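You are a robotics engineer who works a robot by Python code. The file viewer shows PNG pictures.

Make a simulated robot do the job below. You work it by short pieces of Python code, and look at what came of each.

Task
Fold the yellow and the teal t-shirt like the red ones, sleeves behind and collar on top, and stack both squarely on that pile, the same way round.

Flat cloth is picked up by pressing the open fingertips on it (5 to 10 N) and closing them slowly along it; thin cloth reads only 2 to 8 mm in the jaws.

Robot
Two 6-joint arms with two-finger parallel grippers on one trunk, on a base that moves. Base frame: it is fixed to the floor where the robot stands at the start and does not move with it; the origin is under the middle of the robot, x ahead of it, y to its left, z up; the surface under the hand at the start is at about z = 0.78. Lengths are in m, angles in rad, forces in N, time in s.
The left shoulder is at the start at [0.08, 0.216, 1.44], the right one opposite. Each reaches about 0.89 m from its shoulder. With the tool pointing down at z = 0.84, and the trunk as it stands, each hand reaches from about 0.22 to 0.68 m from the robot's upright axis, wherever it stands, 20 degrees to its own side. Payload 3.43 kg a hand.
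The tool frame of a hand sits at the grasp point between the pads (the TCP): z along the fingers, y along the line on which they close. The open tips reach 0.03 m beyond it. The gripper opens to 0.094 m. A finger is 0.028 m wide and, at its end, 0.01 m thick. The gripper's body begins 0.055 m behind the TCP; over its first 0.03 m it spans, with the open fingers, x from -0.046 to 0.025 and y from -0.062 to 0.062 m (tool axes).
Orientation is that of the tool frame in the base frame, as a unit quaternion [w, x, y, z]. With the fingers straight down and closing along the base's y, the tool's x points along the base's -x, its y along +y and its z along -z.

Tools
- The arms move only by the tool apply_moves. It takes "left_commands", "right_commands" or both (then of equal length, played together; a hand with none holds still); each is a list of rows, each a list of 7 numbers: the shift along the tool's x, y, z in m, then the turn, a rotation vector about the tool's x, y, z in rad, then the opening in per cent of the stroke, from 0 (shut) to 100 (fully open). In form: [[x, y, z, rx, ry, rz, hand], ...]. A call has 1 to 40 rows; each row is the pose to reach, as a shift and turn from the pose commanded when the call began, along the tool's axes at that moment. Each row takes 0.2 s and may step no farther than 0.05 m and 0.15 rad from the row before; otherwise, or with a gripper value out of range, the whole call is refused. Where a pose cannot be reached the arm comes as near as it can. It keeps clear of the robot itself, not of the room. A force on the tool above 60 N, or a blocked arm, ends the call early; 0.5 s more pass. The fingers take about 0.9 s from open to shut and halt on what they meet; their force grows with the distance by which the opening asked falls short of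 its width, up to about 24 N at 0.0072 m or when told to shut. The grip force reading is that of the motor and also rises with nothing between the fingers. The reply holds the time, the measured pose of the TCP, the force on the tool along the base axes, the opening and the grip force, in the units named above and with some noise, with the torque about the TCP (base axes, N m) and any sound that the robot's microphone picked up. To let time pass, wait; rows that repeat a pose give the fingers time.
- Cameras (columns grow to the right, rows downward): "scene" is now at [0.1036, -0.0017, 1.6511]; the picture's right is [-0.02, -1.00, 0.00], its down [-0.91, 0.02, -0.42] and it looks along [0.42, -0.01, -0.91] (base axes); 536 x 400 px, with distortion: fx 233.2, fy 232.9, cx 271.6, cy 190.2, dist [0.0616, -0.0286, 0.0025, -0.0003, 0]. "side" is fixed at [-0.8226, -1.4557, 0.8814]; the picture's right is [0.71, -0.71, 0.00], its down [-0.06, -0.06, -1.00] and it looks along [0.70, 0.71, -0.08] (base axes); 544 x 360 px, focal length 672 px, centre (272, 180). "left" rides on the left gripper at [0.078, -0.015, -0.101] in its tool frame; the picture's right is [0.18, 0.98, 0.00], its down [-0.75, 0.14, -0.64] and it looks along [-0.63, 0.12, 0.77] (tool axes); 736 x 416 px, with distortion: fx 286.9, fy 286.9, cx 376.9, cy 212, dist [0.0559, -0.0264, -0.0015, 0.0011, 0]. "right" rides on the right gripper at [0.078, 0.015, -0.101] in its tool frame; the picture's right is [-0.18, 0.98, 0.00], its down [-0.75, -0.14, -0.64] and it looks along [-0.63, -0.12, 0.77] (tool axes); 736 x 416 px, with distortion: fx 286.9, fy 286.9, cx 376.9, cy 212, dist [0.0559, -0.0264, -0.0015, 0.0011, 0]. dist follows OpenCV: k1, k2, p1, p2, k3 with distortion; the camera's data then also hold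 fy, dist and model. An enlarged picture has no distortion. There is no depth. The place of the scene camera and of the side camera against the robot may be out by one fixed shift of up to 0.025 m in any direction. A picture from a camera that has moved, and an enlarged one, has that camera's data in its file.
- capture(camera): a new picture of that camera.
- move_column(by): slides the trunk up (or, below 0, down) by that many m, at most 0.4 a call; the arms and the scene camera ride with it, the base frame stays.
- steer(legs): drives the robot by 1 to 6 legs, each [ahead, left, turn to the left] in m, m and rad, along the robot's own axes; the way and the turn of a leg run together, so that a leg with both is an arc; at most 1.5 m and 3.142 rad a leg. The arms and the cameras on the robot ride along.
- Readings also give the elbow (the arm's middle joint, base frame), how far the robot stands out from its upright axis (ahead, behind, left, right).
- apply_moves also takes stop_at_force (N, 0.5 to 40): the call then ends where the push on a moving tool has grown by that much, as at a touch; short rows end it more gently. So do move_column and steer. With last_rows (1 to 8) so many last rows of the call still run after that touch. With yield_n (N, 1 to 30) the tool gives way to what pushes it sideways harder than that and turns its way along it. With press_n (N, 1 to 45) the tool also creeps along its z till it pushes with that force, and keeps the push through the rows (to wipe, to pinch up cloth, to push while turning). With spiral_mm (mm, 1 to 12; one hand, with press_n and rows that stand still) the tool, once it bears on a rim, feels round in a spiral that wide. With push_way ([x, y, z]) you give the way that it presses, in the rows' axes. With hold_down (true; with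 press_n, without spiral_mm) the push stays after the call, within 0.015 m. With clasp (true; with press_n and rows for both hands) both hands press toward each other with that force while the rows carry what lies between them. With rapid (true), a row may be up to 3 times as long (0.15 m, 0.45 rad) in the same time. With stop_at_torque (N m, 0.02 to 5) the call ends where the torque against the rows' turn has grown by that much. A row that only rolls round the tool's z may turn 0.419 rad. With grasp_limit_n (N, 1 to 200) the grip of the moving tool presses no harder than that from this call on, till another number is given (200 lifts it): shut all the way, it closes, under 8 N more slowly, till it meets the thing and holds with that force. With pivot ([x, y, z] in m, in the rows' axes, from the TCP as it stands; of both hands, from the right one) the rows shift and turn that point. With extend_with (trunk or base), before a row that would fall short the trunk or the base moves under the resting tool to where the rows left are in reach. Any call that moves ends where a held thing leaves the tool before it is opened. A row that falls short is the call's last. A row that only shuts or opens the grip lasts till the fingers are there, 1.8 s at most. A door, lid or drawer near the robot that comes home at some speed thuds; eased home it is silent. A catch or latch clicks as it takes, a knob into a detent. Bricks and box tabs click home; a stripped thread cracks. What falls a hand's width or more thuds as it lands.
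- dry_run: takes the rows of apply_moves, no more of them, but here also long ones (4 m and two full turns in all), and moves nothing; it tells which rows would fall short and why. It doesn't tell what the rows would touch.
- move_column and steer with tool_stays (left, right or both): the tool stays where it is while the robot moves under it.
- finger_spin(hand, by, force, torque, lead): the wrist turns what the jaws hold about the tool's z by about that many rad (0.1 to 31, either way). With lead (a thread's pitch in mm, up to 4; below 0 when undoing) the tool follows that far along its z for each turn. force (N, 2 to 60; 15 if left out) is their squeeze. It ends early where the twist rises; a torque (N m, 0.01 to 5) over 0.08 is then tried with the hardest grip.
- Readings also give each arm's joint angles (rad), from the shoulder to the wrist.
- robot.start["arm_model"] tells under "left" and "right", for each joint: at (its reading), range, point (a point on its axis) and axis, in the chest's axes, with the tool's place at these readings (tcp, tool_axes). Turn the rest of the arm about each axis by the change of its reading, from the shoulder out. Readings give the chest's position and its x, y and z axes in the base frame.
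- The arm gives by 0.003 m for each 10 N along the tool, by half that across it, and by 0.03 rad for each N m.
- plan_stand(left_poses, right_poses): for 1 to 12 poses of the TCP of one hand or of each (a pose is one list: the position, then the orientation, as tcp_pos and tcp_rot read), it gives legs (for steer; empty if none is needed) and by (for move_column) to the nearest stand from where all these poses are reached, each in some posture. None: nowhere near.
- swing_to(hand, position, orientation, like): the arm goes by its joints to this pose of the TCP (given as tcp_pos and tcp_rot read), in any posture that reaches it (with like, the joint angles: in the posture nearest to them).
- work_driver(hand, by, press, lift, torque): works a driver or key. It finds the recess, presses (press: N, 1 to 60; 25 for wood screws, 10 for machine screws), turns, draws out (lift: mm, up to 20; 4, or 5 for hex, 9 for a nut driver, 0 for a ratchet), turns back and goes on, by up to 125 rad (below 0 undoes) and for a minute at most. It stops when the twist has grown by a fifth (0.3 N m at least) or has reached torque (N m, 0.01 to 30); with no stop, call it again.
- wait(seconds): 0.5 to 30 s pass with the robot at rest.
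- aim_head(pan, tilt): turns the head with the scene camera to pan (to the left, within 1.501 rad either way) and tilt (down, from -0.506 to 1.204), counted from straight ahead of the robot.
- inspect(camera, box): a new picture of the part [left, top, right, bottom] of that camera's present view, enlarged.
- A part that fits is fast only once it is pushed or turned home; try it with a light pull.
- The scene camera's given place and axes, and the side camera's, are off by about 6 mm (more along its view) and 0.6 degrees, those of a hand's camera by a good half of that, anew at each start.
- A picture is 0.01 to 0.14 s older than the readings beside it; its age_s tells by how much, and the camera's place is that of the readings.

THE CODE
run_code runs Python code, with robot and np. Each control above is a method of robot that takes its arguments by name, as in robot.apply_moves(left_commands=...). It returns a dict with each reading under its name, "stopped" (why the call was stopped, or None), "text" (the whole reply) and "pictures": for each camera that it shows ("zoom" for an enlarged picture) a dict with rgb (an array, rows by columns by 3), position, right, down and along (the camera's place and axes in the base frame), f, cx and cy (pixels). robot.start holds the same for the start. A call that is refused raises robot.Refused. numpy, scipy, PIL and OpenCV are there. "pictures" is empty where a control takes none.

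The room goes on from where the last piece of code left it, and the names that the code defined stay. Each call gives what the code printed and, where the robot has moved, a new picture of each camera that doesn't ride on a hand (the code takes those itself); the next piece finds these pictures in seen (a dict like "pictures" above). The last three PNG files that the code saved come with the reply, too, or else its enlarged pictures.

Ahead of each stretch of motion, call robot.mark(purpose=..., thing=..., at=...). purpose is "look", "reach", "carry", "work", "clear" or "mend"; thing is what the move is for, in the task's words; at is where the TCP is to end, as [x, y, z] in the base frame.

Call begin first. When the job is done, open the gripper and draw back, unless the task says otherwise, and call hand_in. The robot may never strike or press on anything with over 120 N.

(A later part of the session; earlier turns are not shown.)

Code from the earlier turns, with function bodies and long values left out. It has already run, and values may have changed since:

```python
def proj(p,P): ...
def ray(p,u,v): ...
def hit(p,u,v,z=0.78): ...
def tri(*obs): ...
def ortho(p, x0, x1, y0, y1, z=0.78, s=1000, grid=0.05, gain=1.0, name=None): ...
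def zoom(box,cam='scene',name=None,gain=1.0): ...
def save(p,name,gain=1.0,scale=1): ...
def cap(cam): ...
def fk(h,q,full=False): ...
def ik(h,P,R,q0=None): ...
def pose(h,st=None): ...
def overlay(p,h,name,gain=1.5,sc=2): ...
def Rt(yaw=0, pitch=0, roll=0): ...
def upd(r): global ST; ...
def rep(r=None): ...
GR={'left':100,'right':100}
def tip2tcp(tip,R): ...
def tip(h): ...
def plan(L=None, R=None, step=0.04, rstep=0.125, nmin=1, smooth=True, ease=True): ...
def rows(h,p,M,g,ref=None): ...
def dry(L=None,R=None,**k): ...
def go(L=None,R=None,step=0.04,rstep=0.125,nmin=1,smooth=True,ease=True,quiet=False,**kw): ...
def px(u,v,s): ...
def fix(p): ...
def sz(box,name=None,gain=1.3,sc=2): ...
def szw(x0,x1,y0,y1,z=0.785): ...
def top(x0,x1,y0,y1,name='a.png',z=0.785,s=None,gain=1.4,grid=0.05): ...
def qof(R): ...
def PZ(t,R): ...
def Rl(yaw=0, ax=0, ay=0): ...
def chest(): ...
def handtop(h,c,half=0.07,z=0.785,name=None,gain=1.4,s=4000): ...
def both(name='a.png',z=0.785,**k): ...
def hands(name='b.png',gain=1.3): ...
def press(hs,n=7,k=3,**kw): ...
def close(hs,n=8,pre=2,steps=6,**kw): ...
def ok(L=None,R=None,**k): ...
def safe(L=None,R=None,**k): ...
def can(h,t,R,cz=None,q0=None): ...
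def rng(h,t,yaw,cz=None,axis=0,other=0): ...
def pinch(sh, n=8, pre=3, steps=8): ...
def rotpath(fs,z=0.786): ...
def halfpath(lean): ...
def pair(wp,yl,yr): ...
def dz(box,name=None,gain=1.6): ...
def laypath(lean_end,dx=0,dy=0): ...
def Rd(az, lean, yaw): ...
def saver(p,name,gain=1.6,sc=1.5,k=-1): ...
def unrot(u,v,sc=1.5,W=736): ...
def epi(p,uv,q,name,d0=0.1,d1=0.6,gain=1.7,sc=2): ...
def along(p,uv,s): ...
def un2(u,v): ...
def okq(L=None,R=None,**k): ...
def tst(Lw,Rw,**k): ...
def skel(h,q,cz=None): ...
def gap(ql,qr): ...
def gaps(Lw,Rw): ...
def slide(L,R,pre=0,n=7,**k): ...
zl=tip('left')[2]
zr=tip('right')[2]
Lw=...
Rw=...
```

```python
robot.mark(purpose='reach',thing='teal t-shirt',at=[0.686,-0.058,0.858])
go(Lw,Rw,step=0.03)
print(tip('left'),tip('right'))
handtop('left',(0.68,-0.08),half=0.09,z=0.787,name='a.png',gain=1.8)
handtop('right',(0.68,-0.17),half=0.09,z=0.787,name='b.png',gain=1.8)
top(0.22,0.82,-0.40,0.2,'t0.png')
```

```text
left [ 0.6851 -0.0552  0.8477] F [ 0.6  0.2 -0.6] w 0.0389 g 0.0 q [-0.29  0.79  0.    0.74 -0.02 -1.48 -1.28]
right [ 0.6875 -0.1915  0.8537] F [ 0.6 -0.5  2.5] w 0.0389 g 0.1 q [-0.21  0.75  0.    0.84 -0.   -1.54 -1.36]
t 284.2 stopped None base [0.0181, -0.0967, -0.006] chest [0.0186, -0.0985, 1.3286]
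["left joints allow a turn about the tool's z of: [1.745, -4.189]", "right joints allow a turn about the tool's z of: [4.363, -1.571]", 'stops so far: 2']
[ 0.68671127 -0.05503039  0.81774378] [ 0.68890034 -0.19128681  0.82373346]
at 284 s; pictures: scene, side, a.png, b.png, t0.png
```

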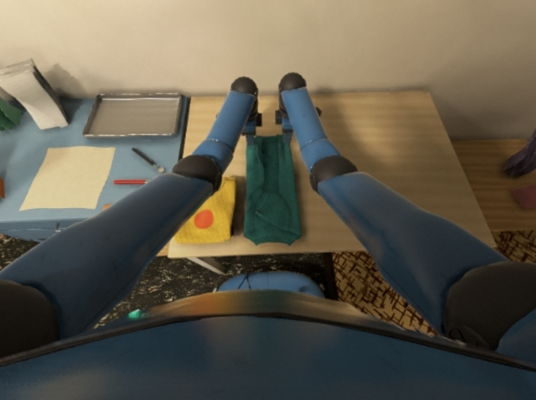

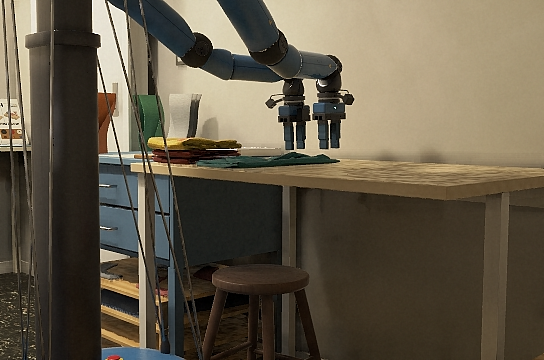

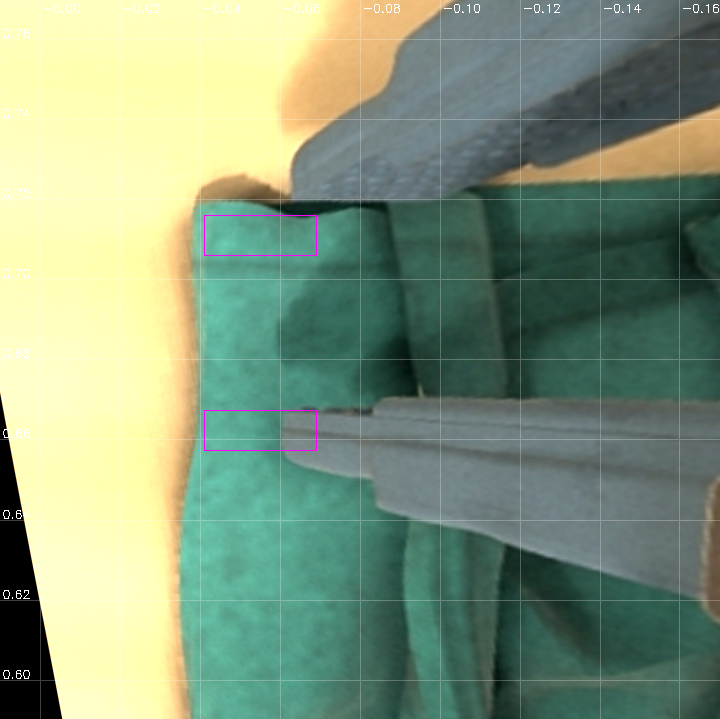

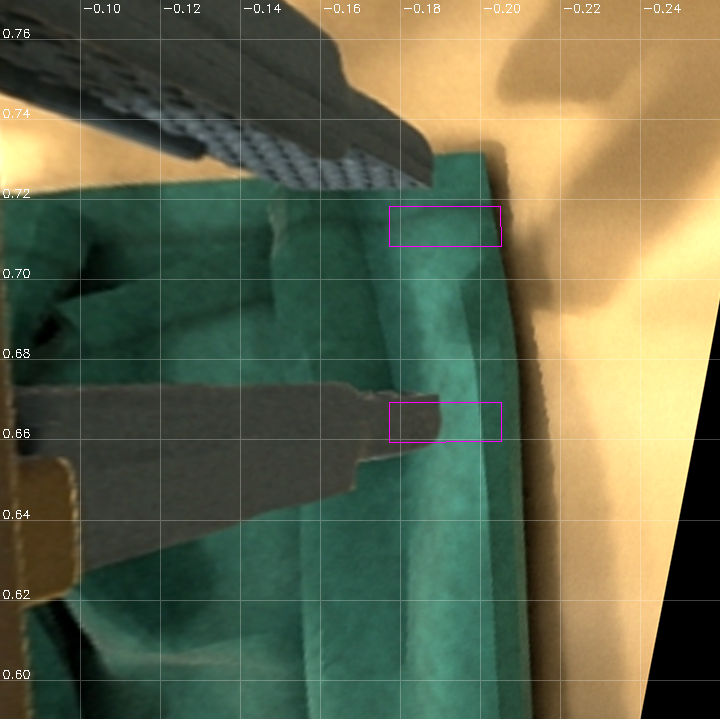

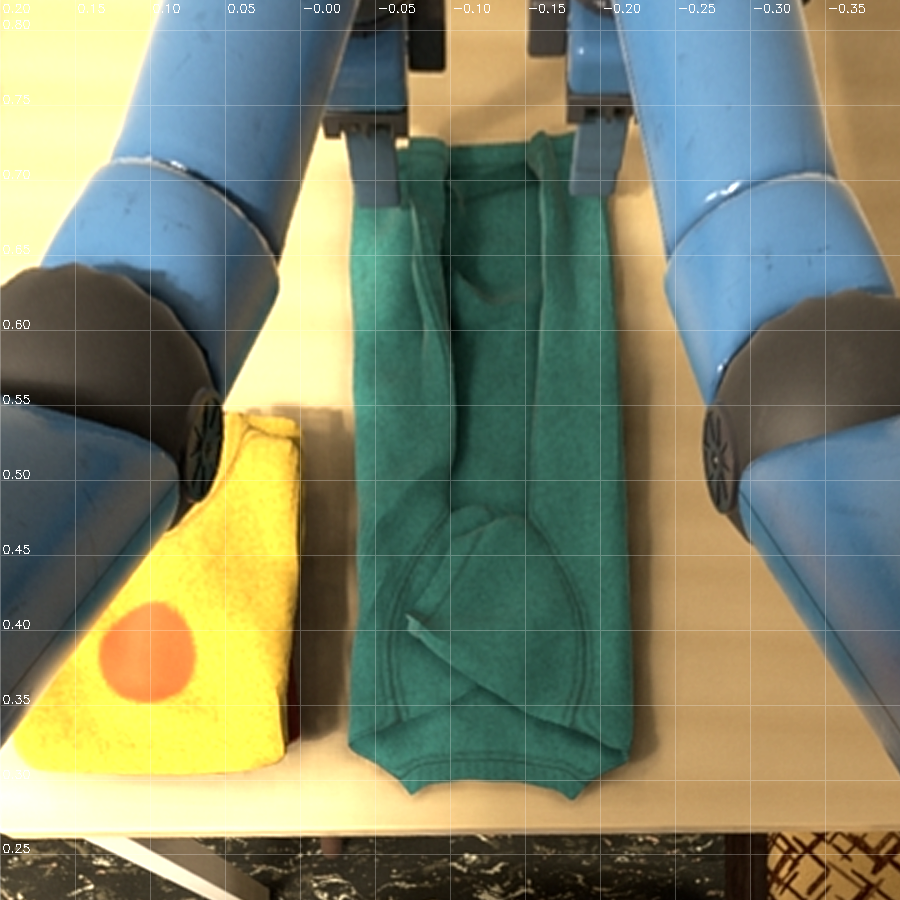

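```python
for cz in(None,1.30,1.28):
    print(cz,can('left',np.array([0.6925,-0.056,0.785]),Rl(-90,0,0),cz),can('right',np.array([0.7025,-0.186,0.785]),Rl(90,0,0),cz))
print(okq([([0.6925,-0.056,0.786],Rl(-90,0,0),42)],[([0.7025,-0.186,0.786],Rl(90,0,0),42)],step=0.015))
```

```text
None (array([-2.80351256e-01,  1.00308435e+00,  0.00000000e+00,  2.17745566e-01,
        8.58944093e-05, -1.20353482e+00, -1.28755575e+00]), np.float64(0.0051911514565026054)) (array([-2.12365152e-01,  1.00306299e+00,  0.00000000e+00,  2.17947650e-01,
        1.64678834e-04, -1.20351085e+00, -1.36147453e+00]), np.float64(0.005297903016263402))
1.3 (array([-2.80350785e-01,  9.26848257e-01,  0.00000000e+00,  4.66682231e-01,
        8.23764767e-05, -1.39368014e+00, -1.28754008e+00]), np.float64(1.6966674080565265e-09)) (array([-2.12359420e-01,  9.28453268e-01,  0.00000000e+00,  4.63448008e-01,
        1.59132071e-04, -1.39220492e+00, -1.36145975e+00]), np.float64(1.024034729105321e-08))
1.28 (array([-2.80351024e-01,  8.85611743e-01,  0.00000000e+00,  6.13303102e-01,
        8.12977660e-05, -1.49906450e+00, -1.28753115e+00]), np.float64(6.728604199734457e-14)) (array([-2.12355461e-01,  8.86605288e-01,  0.00000000e+00,  6.11337276e-01,
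        1.57433584e-04, -1.49824623e+00, -1.36145092e+00]), np.float64(9.239999781436411e-12))
(False, 'left hand would fall short: row 3 (row 3: the arm is stretched; short by 0.007 m and 0.017 rad; the last pose is in reach with the trunk moved by -0.05 m; with ')
at 284 s; pictures: scene, side
```

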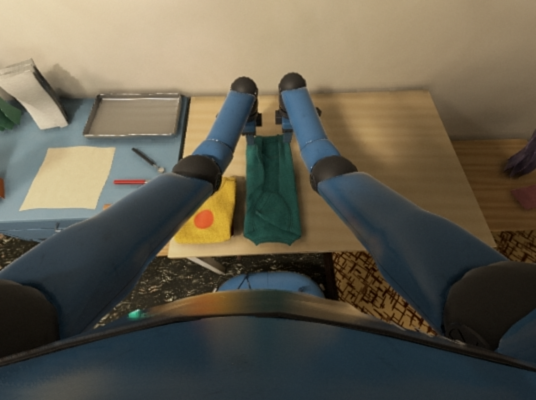

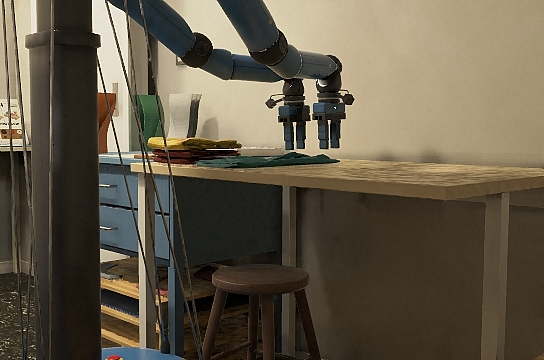

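```python
robot.mark(purpose='reach',thing='teal t-shirt',at=[0.6925,-0.056,0.817])
r=safe([([0.6925,-0.056,0.8195],Rl(-90,0,0),42)],[([0.7025,-0.186,0.8195],Rl(90,0,0),42)],step=0.015,nmin=2,quiet=True)
print(tip('left'),tip('right'))
if r is not None:
    dzc=0.7875-min(tip('left')[2],tip('right')[2])
    upd(robot.move_column(by=float(dzc)));rep()
print(tip('left'),tip('right'))
LZ2=zoom([190,40,560,250],'left');saver(LZ2,'a.png',1.7,1.5,2)
RZ2=zoom([190,40,560,250],'right');saver(RZ2,'b.png',1.9,1.5,2)
```

```text
[ 0.69284243 -0.05675757  0.81940006] [ 0.70222736 -0.18684225  0.8195003 ]
left [ 0.6926 -0.0566  0.8182] F [1.  0.9 0.2] w 0.0389 g 0.1 q [-0.28  0.91  0.    0.52 -0.   -1.43 -1.29]
right [ 0.7023 -0.1866  0.8177] F [0.4 0.8 0.8] w 0.0389 g 0.0 q [-0.21  0.9   0.    0.54 -0.   -1.43 -1.36]
t 286.3 stopped None base [0.0181, -0.0967, -0.006] chest [0.0183, -0.0987, 1.2974]
[ 0.69264243 -0.05655757  0.78820006] [ 0.70242736 -0.18664225  0.7877003 ]
at 286 s; pictures: scene, side, a.png, b.png
```

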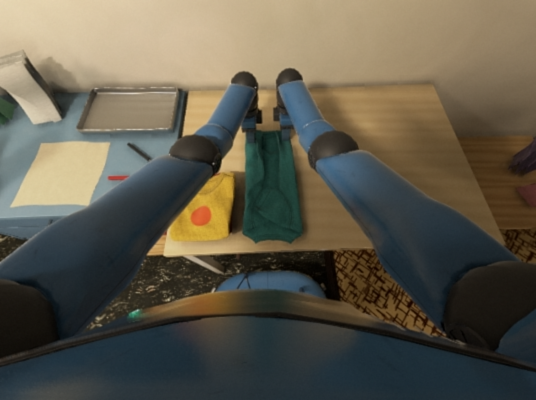

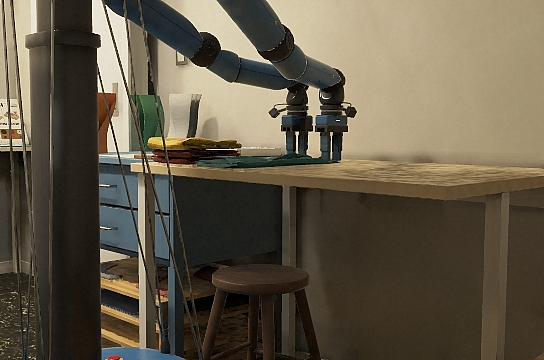

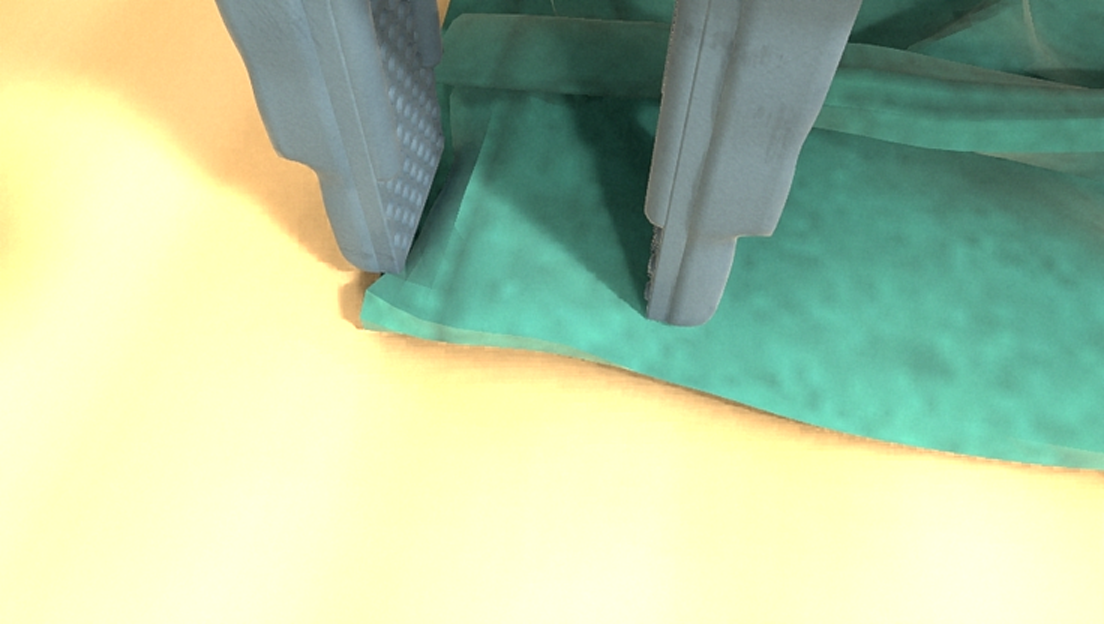

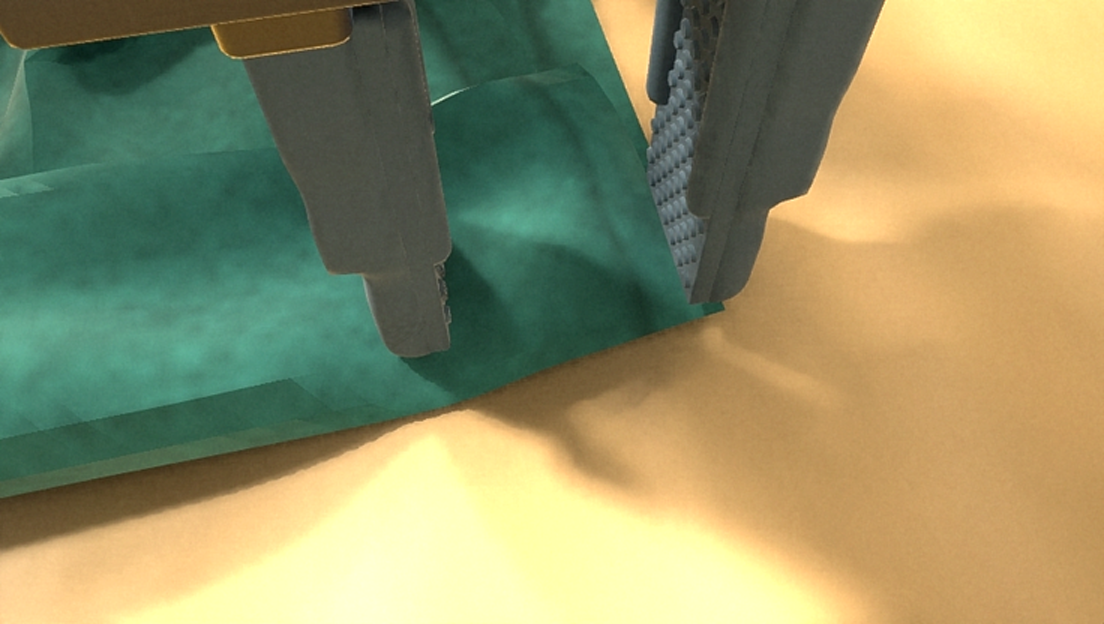

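```python
robot.mark(purpose='reach',thing='teal t-shirt',at=[0.6785,-0.056,0.814])
pinch({'left':[-0.014,0],'right':[-0.014,0]},pre=4)
print(tip('left'),tip('right'))
LZ2=zoom([190,40,560,250],'left');saver(LZ2,'a.png',1.7,1.5,2)
RZ2=zoom([190,40,560,250],'right');saver(RZ2,'b.png',1.9,1.5,2)
top(0.22,0.82,-0.40,0.2,'t0.png')
```

```text
left [ 0.68   -0.0569  0.8152] F [3.4 0.  7.2] w 0.0074 g 7.6 q [-0.29  0.83  0.    0.68  0.   -1.5  -1.28]
right [ 0.6901 -0.186   0.8143] F [2.3 2.  8. ] w 0.006 g 4.2 q [-0.22  0.82  0.    0.68  0.   -1.49 -1.35]
t 289.4 stopped None base [0.0181, -0.0967, -0.006] chest [0.0176, -0.0986, 1.2974]
[ 0.68016997 -0.05706949  0.78520096] [ 0.69031216 -0.18595835  0.78430078]
at 289 s; pictures: scene, side, a.png, b.png, t0.png
```

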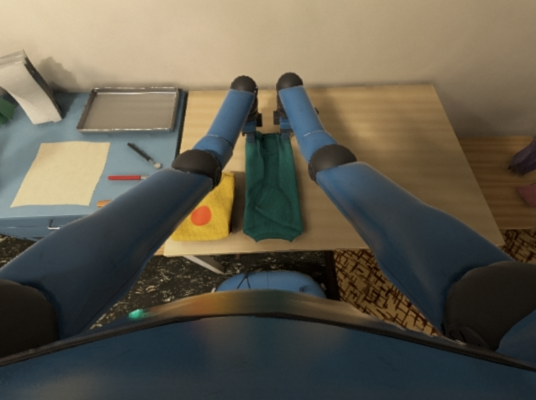

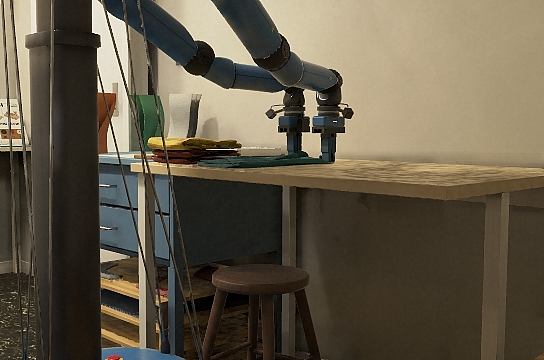

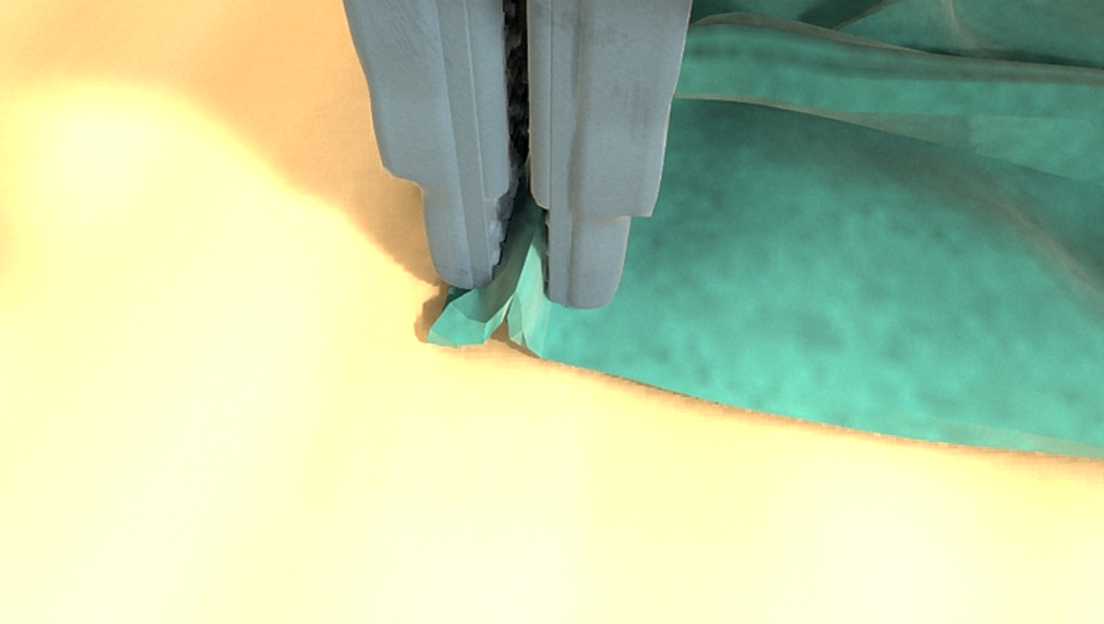

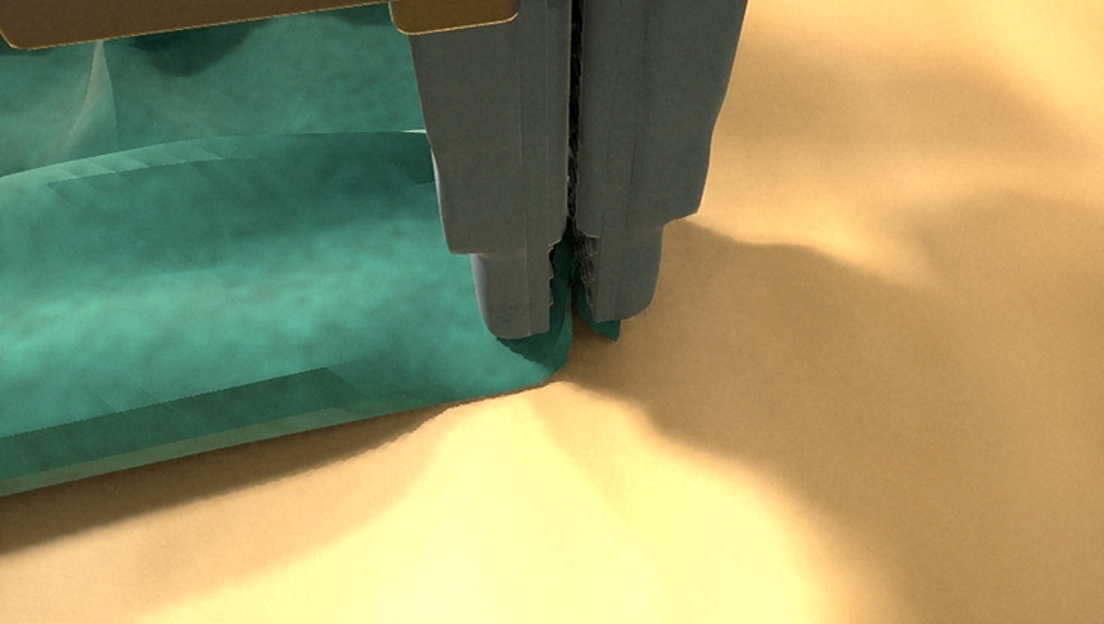

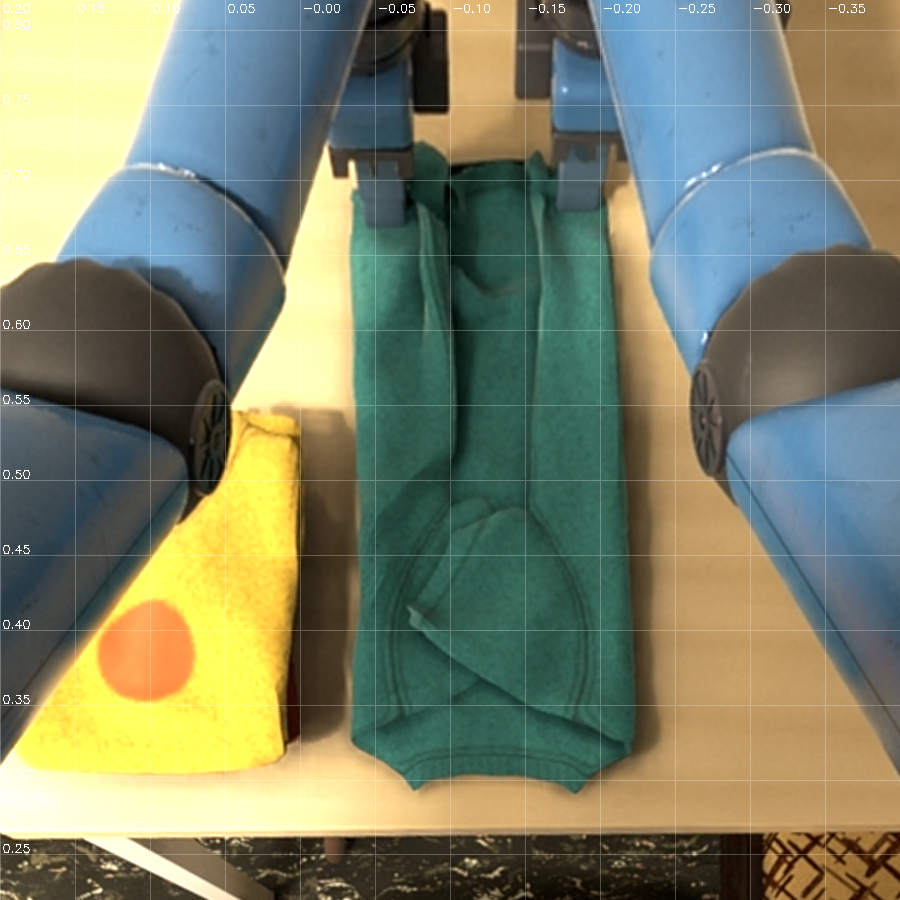

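```python
def half2(lean,xl=0.359,xr=0.349):
    L=[];R=[];a0=tip('left');b0=tip('right')
    for f in [0.15,0.3,0.5,0.7,0.85,1.0]:
        th=np.pi*f;u=(1-np.cos(th))/2;z=0.786+0.026*f+0.105*np.sin(th);a=lean*min(1,f*2)
        L.append(([a0[0]+(xl-a0[0])*u,a0[1]+(-0.0615-a0[1])*u,z],Rl(-90,a),0));R.append(([b0[0]+(xr-b0[0])*u,b0[1]+(-0.1915-b0[1])*u,z],Rl(90,a),0))
    return L,R
Lw,Rw=half2(30)
gaps(Lw,Rw)
tst(Lw,Rw,step=0.025)
```

```text
[np.float64(0.6626672526869056), np.float64(-0.0573109365785459), np.float64(0.8375690024726524)] [np.float64(0.6717117593142484), np.float64(-0.18626034938992947), np.float64(0.8375690024726524)] (np.float64(0.129), np.float64(2.9), np.float64(2.9)) 0.0 0.0
[np.float64(0.6139744695499589), np.float64(-0.05798264930002953), np.float64(0.8787467844093695)] [np.float64(0.6199652058976612), np.float64(-0.18710052286471832), np.float64(0.8787467844093695)] (np.float64(0.129), np.float64(2.9), np.float64(2.9)) 0.0 0.0
[np.float64(0.5195849841354945), np.float64(-0.05928474406731511), np.float64(0.904)] [np.float64(0.5196560792817774), np.float64(-0.18872917370032902), np.float64(0.904)] (np.float64(0.129), np.float64(2.9), np.float64(2.9)) 0.0 0.0
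[np.float64(0.4251954987210301), np.float64(-0.0605868388346007), np.float64(0.8891467844093695)] [np.float64(0.4193469526658936), np.float64(-0.19035782453593975), np.float64(0.8891467844093695)] (np.float64(0.13), np.float64(2.9), np.float64(2.9)) 0.0 0.0
[np.float64(0.3765027155840833), np.float64(-0.06125855155608433), np.float64(0.8557690024726524)] [np.float64(0.3676003992493064), np.float64(-0.1911979980107286), np.float64(0.8557690024726524)] (np.float64(0.13), np.float64(2.9), np.float64(2.9)) 0.0 0.0
[np.float64(0.359), np.float64(-0.0615), np.float64(0.812)] [np.float64(0.349), np.float64(-0.1915), np.float64(0.812)] (np.float64(0.13), np.float64(2.9), np.float64(2.9)) 0.0 0.0
18 every row is in reach
at 289 s; pictures: scene, side
```

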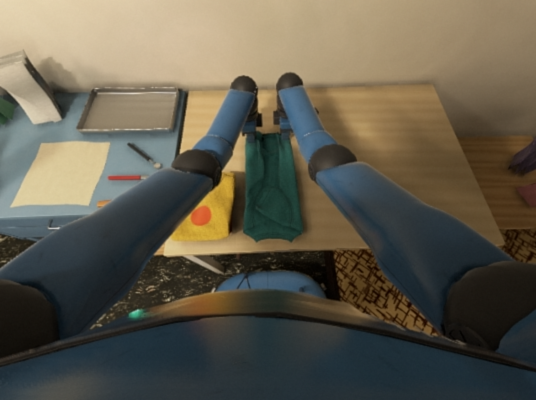

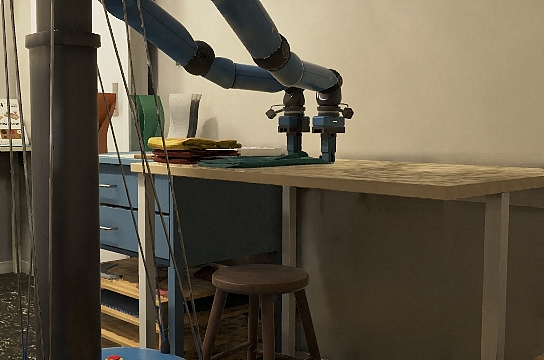

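```python
robot.mark(purpose='work',thing='teal t-shirt',at=[0.344,-0.0615,0.838])
go(Lw,Rw,step=0.022)
print(tip('left'),tip('right'))
top(0.22,0.62,-0.30,0.2,'t0.png')
hands('h0.png',1.6)
dz([190,120,320,185],'c.png')
```

```text
left [ 0.3428 -0.0613  0.8351] F [ 0.9  0.  -0.3] w 0.0065 g 5.1 q [-0.9  -0.33  0.    2.24 -0.4  -1.58 -0.74]
right [ 0.3323 -0.1936  0.835 ] F [2.  0.7 0.8] w 0.0053 g 2.6 q [-0.74 -0.48  0.    2.34 -0.34 -1.46 -0.87]
t 293.9 stopped None base [0.0181, -0.0967, -0.006] chest [0.0187, -0.0987, 1.2974]
["left joints allow a turn about the tool's z of: [2.269, -3.665]", "right joints allow a turn about the tool's z of: [3.84, -2.094]", 'stops so far: 2']
[ 0.35761214 -0.06112736  0.80901225] [ 0.34718318 -0.19358656  0.80895214]
at 294 s; pictures: scene, side, t0.png, h0.png, c.png
```

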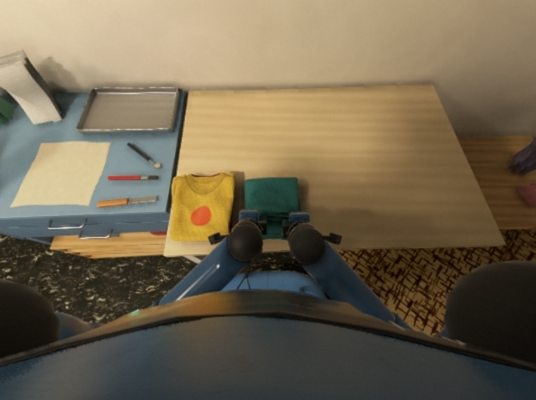

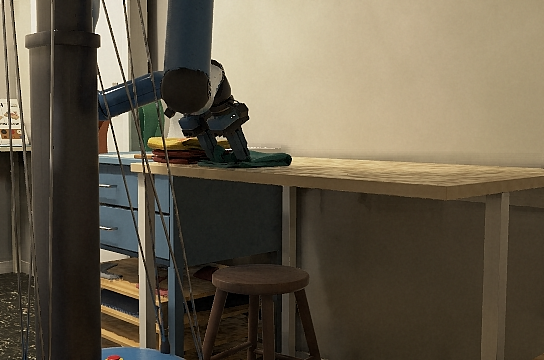

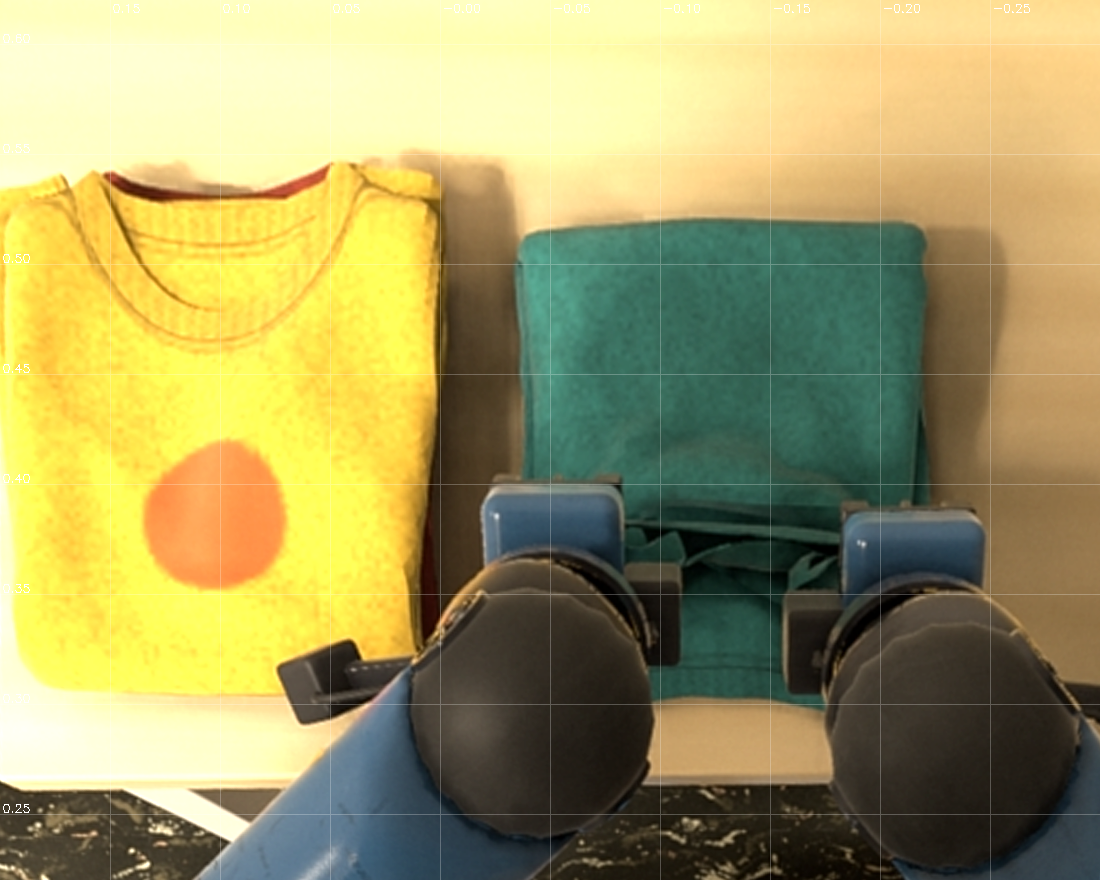

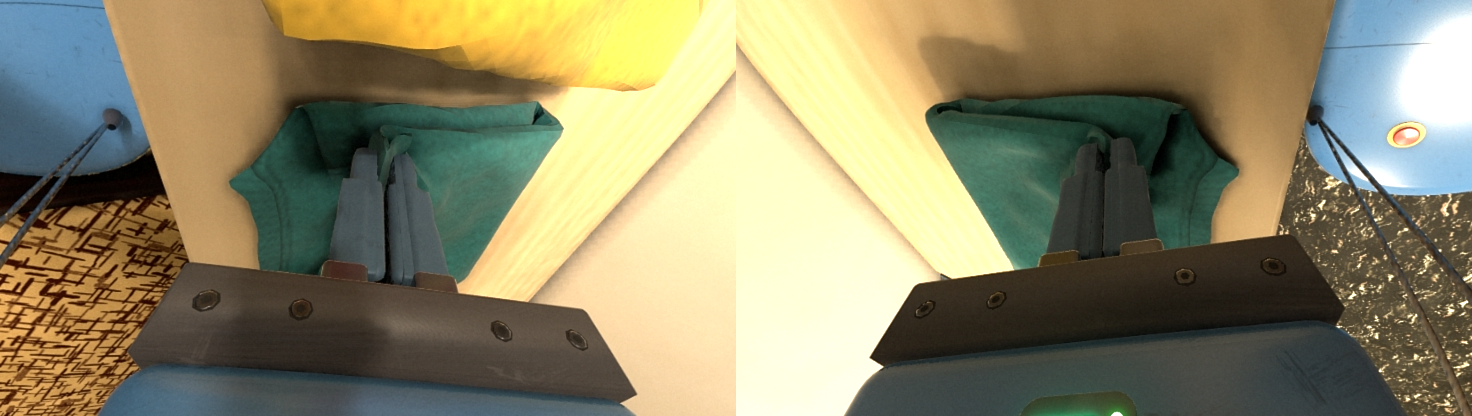

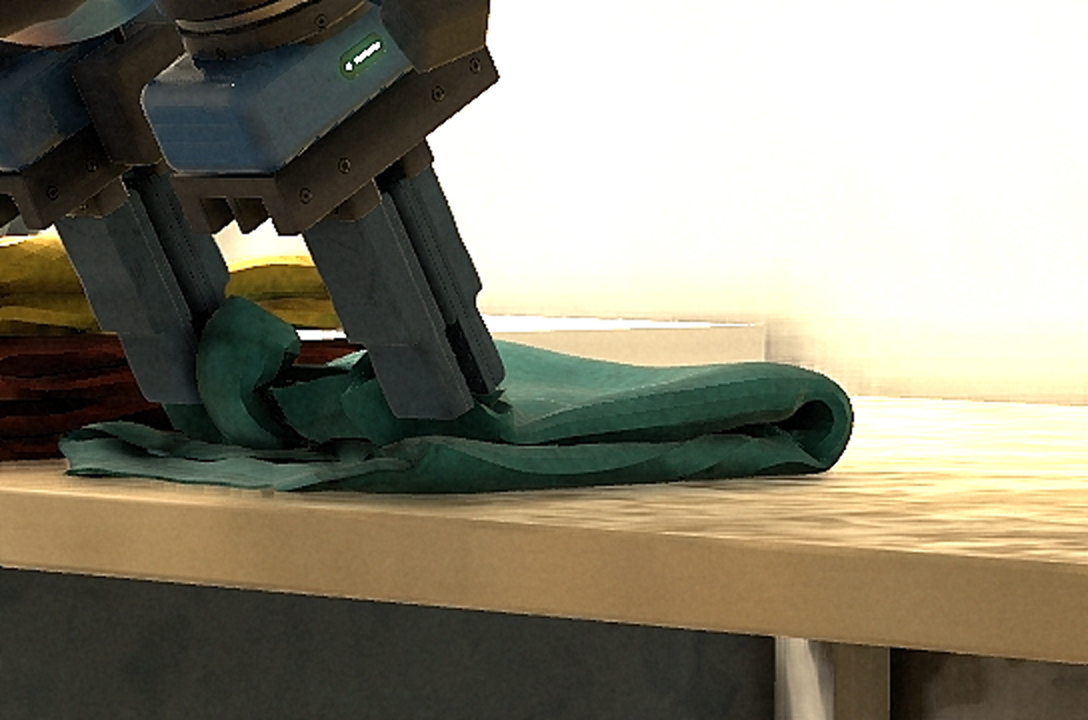

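```python
LZ2=zoom([220,50,560,242],'left');saver(LZ2,'a.png',1.8,1.5,2)
RZ2=zoom([180,50,520,242],'right');saver(RZ2,'b.png',1.9,1.5,2)
sz([245,200,305,245],'c.png',2.0)
```

```text
at 294 s; pictures: a.png, b.png, c.png
```

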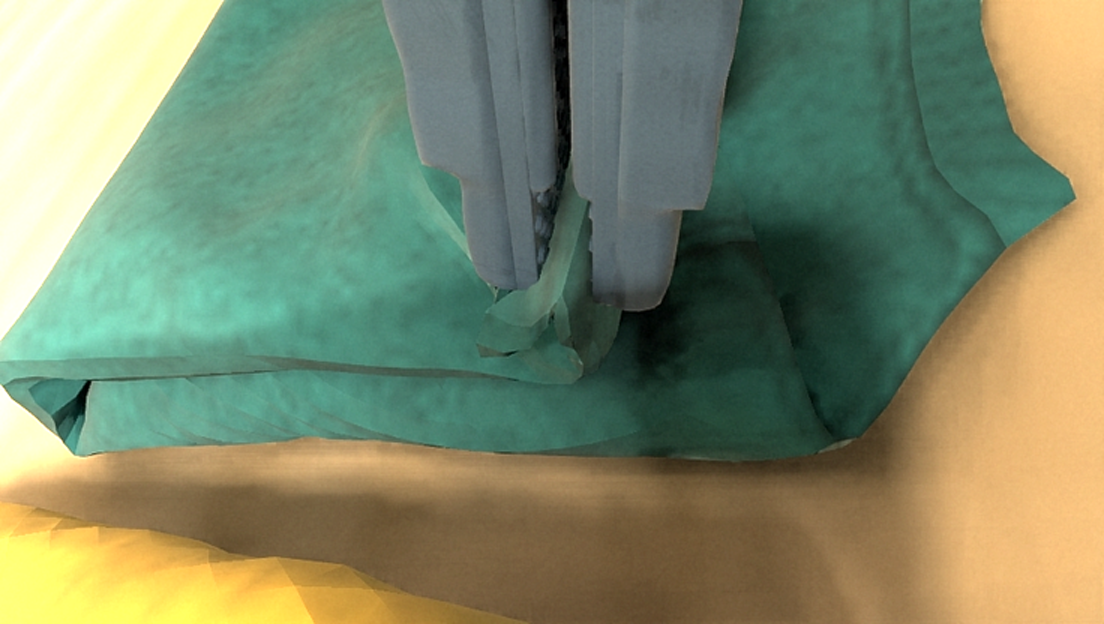

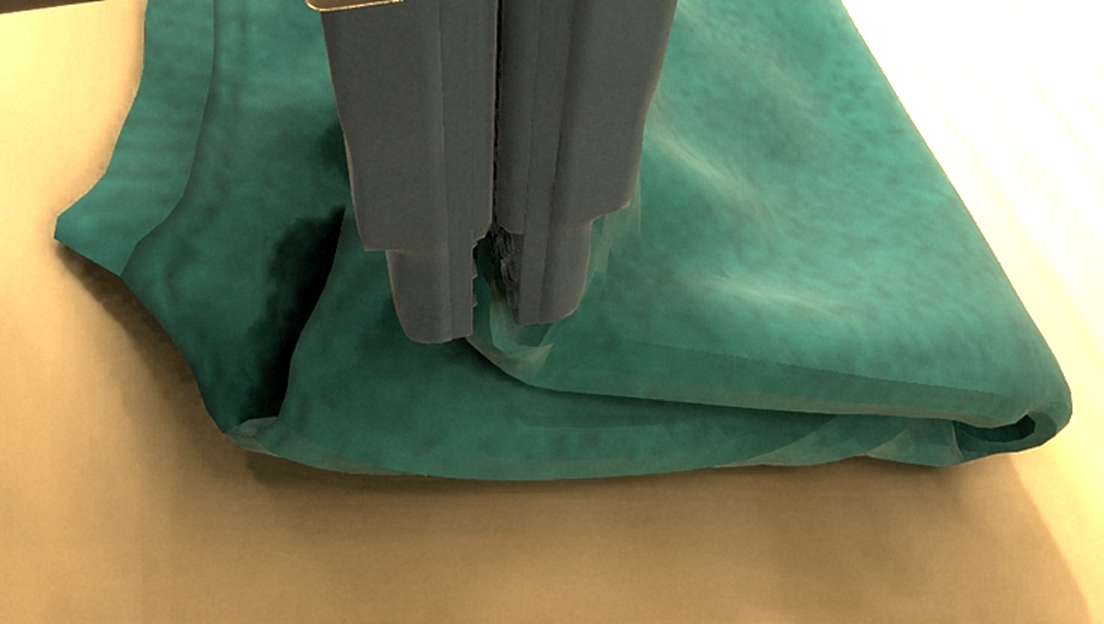

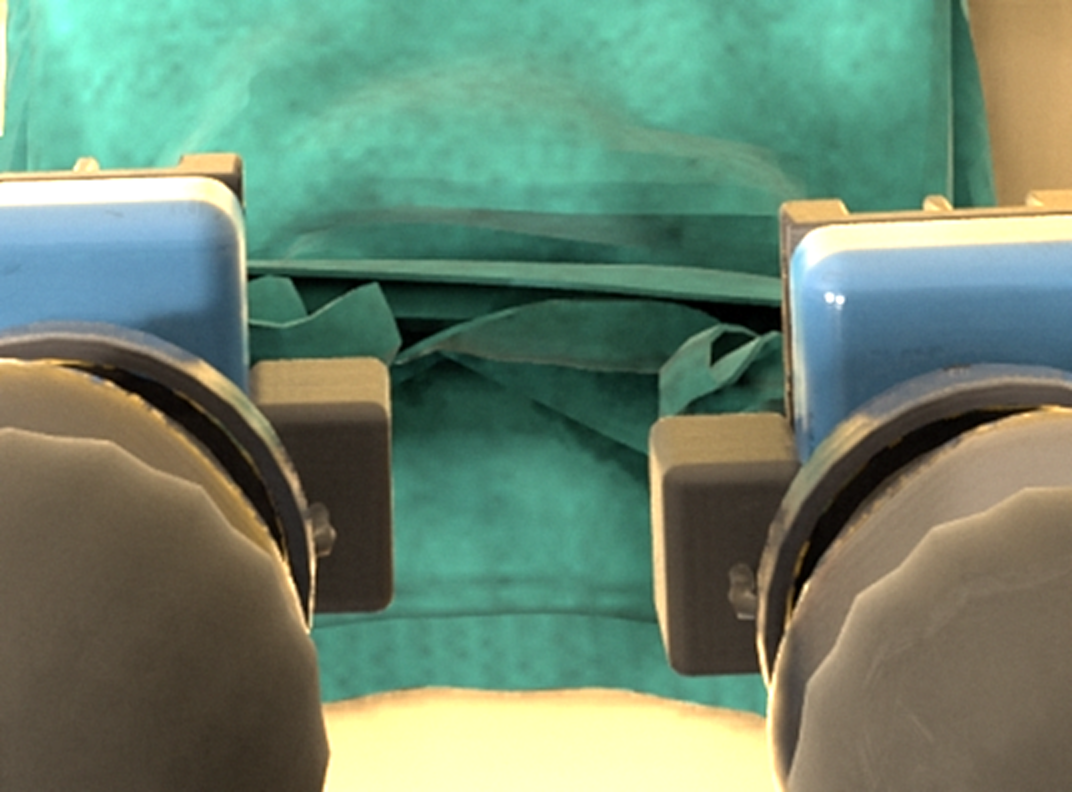

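```python
robot.mark(purpose='clear',thing='teal t-shirt',at=[0.30,-0.0615,0.875])
wp=[(0.358,0.810,26,16),(0.358,0.809,20,32),(0.335,0.806,15,32),(0.308,0.805,10,32),(0.298,0.815,7,32),(0.305,0.845,4,36)]
Lw=[([x,-0.0615,z],Rl(-90,a),g) for x,z,a,g in wp];Rw=[([x-0.009,-0.1925,z],Rl(90,a),g) for x,z,a,g in wp]
gaps(Lw,Rw)
safe(Lw,Rw,step=0.014,rstep=0.06)
print(tip('left'),tip('right'))
hands('h0.png',1.6)
dz([190,120,320,185],'c.png')
```

```text
[0.358, -0.0615, 0.81] [0.349, -0.1925, 0.81] (np.float64(0.131), np.float64(2.9), np.float64(2.9)) 0.0 0.0
[0.358, -0.0615, 0.809] [0.349, -0.1925, 0.809] (np.float64(0.131), np.float64(2.9), np.float64(2.9)) 0.0 0.0
[0.335, -0.0615, 0.806] [0.326, -0.1925, 0.806] (np.float64(0.131), np.float64(2.9), np.float64(2.9)) 0.0 0.0
[0.308, -0.0615, 0.805] [0.299, -0.1925, 0.805] (np.float64(0.131), np.float64(2.9), np.float64(2.9)) 0.0 0.0
[0.298, -0.0615, 0.815] [0.289, -0.1925, 0.815] (np.float64(0.131), np.float64(2.9), np.float64(2.9)) 0.0 0.0
[0.305, -0.0615, 0.845] [0.296, -0.1925, 0.845] (np.float64(0.137), np.float64(3.9), np.float64(3.9)) 0.015 0.01
left hand would fall short: row 9, 10 (row 9: joint 5 at its end (1 is at the shoulder); short by 0.008 m and 0.017 rad; the last pose is in reach with the trunk moved by 0.05 m; with extend_with the robot looks for a place from which the rows are in reach)
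right hand would fall short: row 10 (row 10: joint 5 at its end (1 is at the shoulder); short by 0.014 m and 0.017 rad; the last pose is in reach with the trunk moved by 0.05 m; with extend_with the robot looks for a place from which the rows are in reach)
NOT RUN
[ 0.35761214 -0.06112736  0.80901225] [ 0.34718318 -0.19358656  0.80895214]
at 294 s; pictures: scene, side, h0.png, c.png
```

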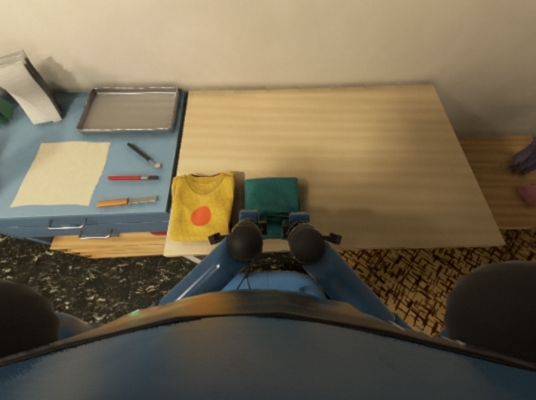

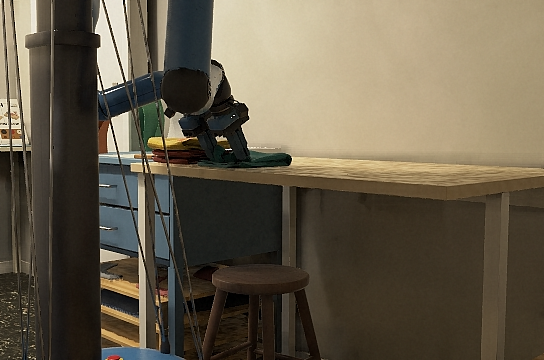

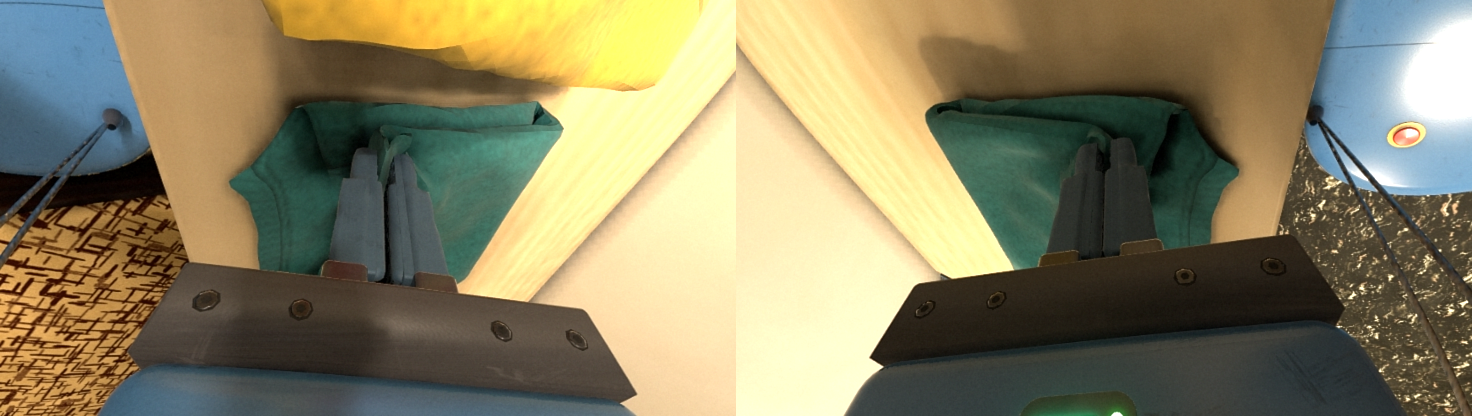

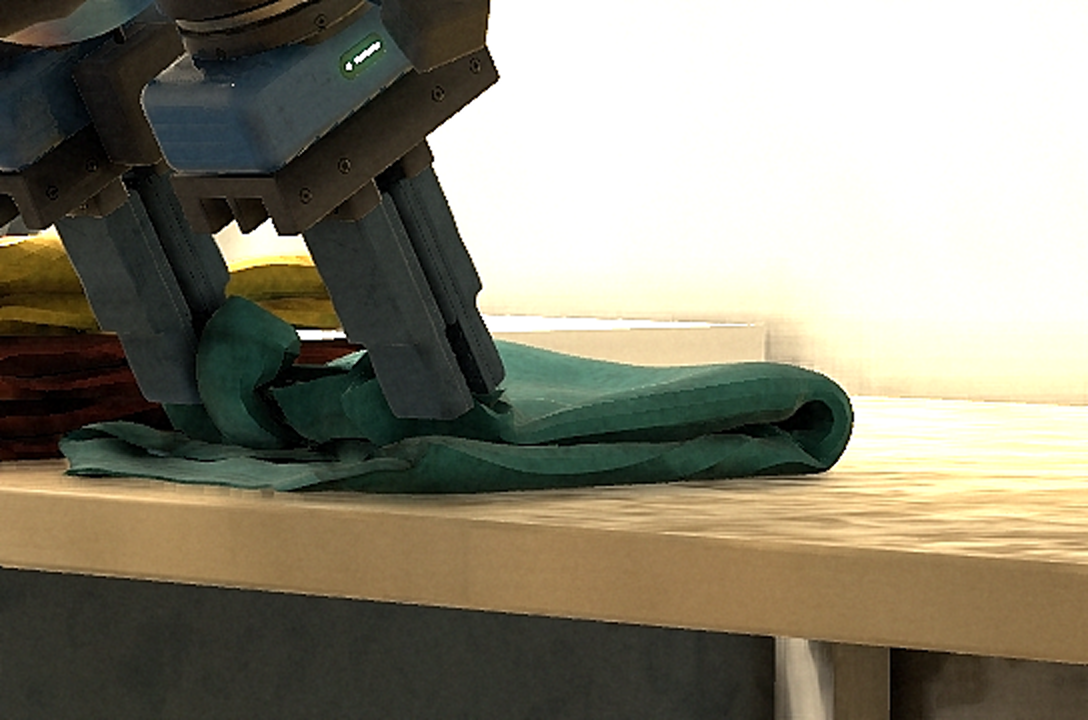

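```python
robot.mark(purpose='clear',thing='teal t-shirt',at=[0.29,-0.0615,0.88])
wp=[(0.358,0.810,26,16),(0.358,0.809,21,32),(0.335,0.806,17,32),(0.308,0.805,15,32),(0.298,0.813,14,32)]
Lw=[([x,-0.0615,z],Rl(-90,a),g) for x,z,a,g in wp];Rw=[([x-0.009,-0.1925,z],Rl(90,a),g) for x,z,a,g in wp]
r=safe(Lw,Rw,step=0.012,rstep=0.05)
if r is not None and not r['stopped']:
    upd(robot.move_column(by=0.045));rep()
print(tip('left'),tip('right'))
hands('h0.png',1.6)
dz([190,120,320,185],'c.png')
top(0.22,0.62,-0.30,0.2,'t0.png')
```

```text
left [ 0.2905 -0.0615  0.8425] F [ 1.  -0.1 -0.8] w 0.0305 g 0.1 q [-0.9  -0.31  0.    2.32 -0.2  -1.84 -0.74]
right [ 0.2817 -0.1928  0.8419] F [ 0.2 -0.1 -1.2] w 0.0302 g 0.1 q [-0.74 -0.46  0.    2.41 -0.17 -1.77 -0.88]
t 296.3 stopped None base [0.0181, -0.0967, -0.006] chest [0.0188, -0.0987, 1.2974]
["left joints allow a turn about the tool's z of: [2.269, -3.665]", "right joints allow a turn about the tool's z of: [3.84, -2.094]", 'stops so far: 2']
left [ 0.2908 -0.0616  0.8872] F [ 0.2  0.5 -0.6] w 0.0305 g 0.0 q [-0.9  -0.31  0.    2.32 -0.2  -1.85 -0.74]
right [ 0.2818 -0.1925  0.8865] F [ 1.5  0.3 -0.7] w 0.0302 g 0.1 q [-0.74 -0.46  0.    2.41 -0.17 -1.77 -0.88]
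t 297.5 stopped None base [0.0181, -0.0967, -0.006] chest [0.0188, -0.0987, 1.3416]
[ 0.29808765 -0.06163693  0.85809865] [ 0.28900092 -0.19253185  0.85737706]
at 297 s; pictures: scene, side, h0.png, c.png, t0.png
```

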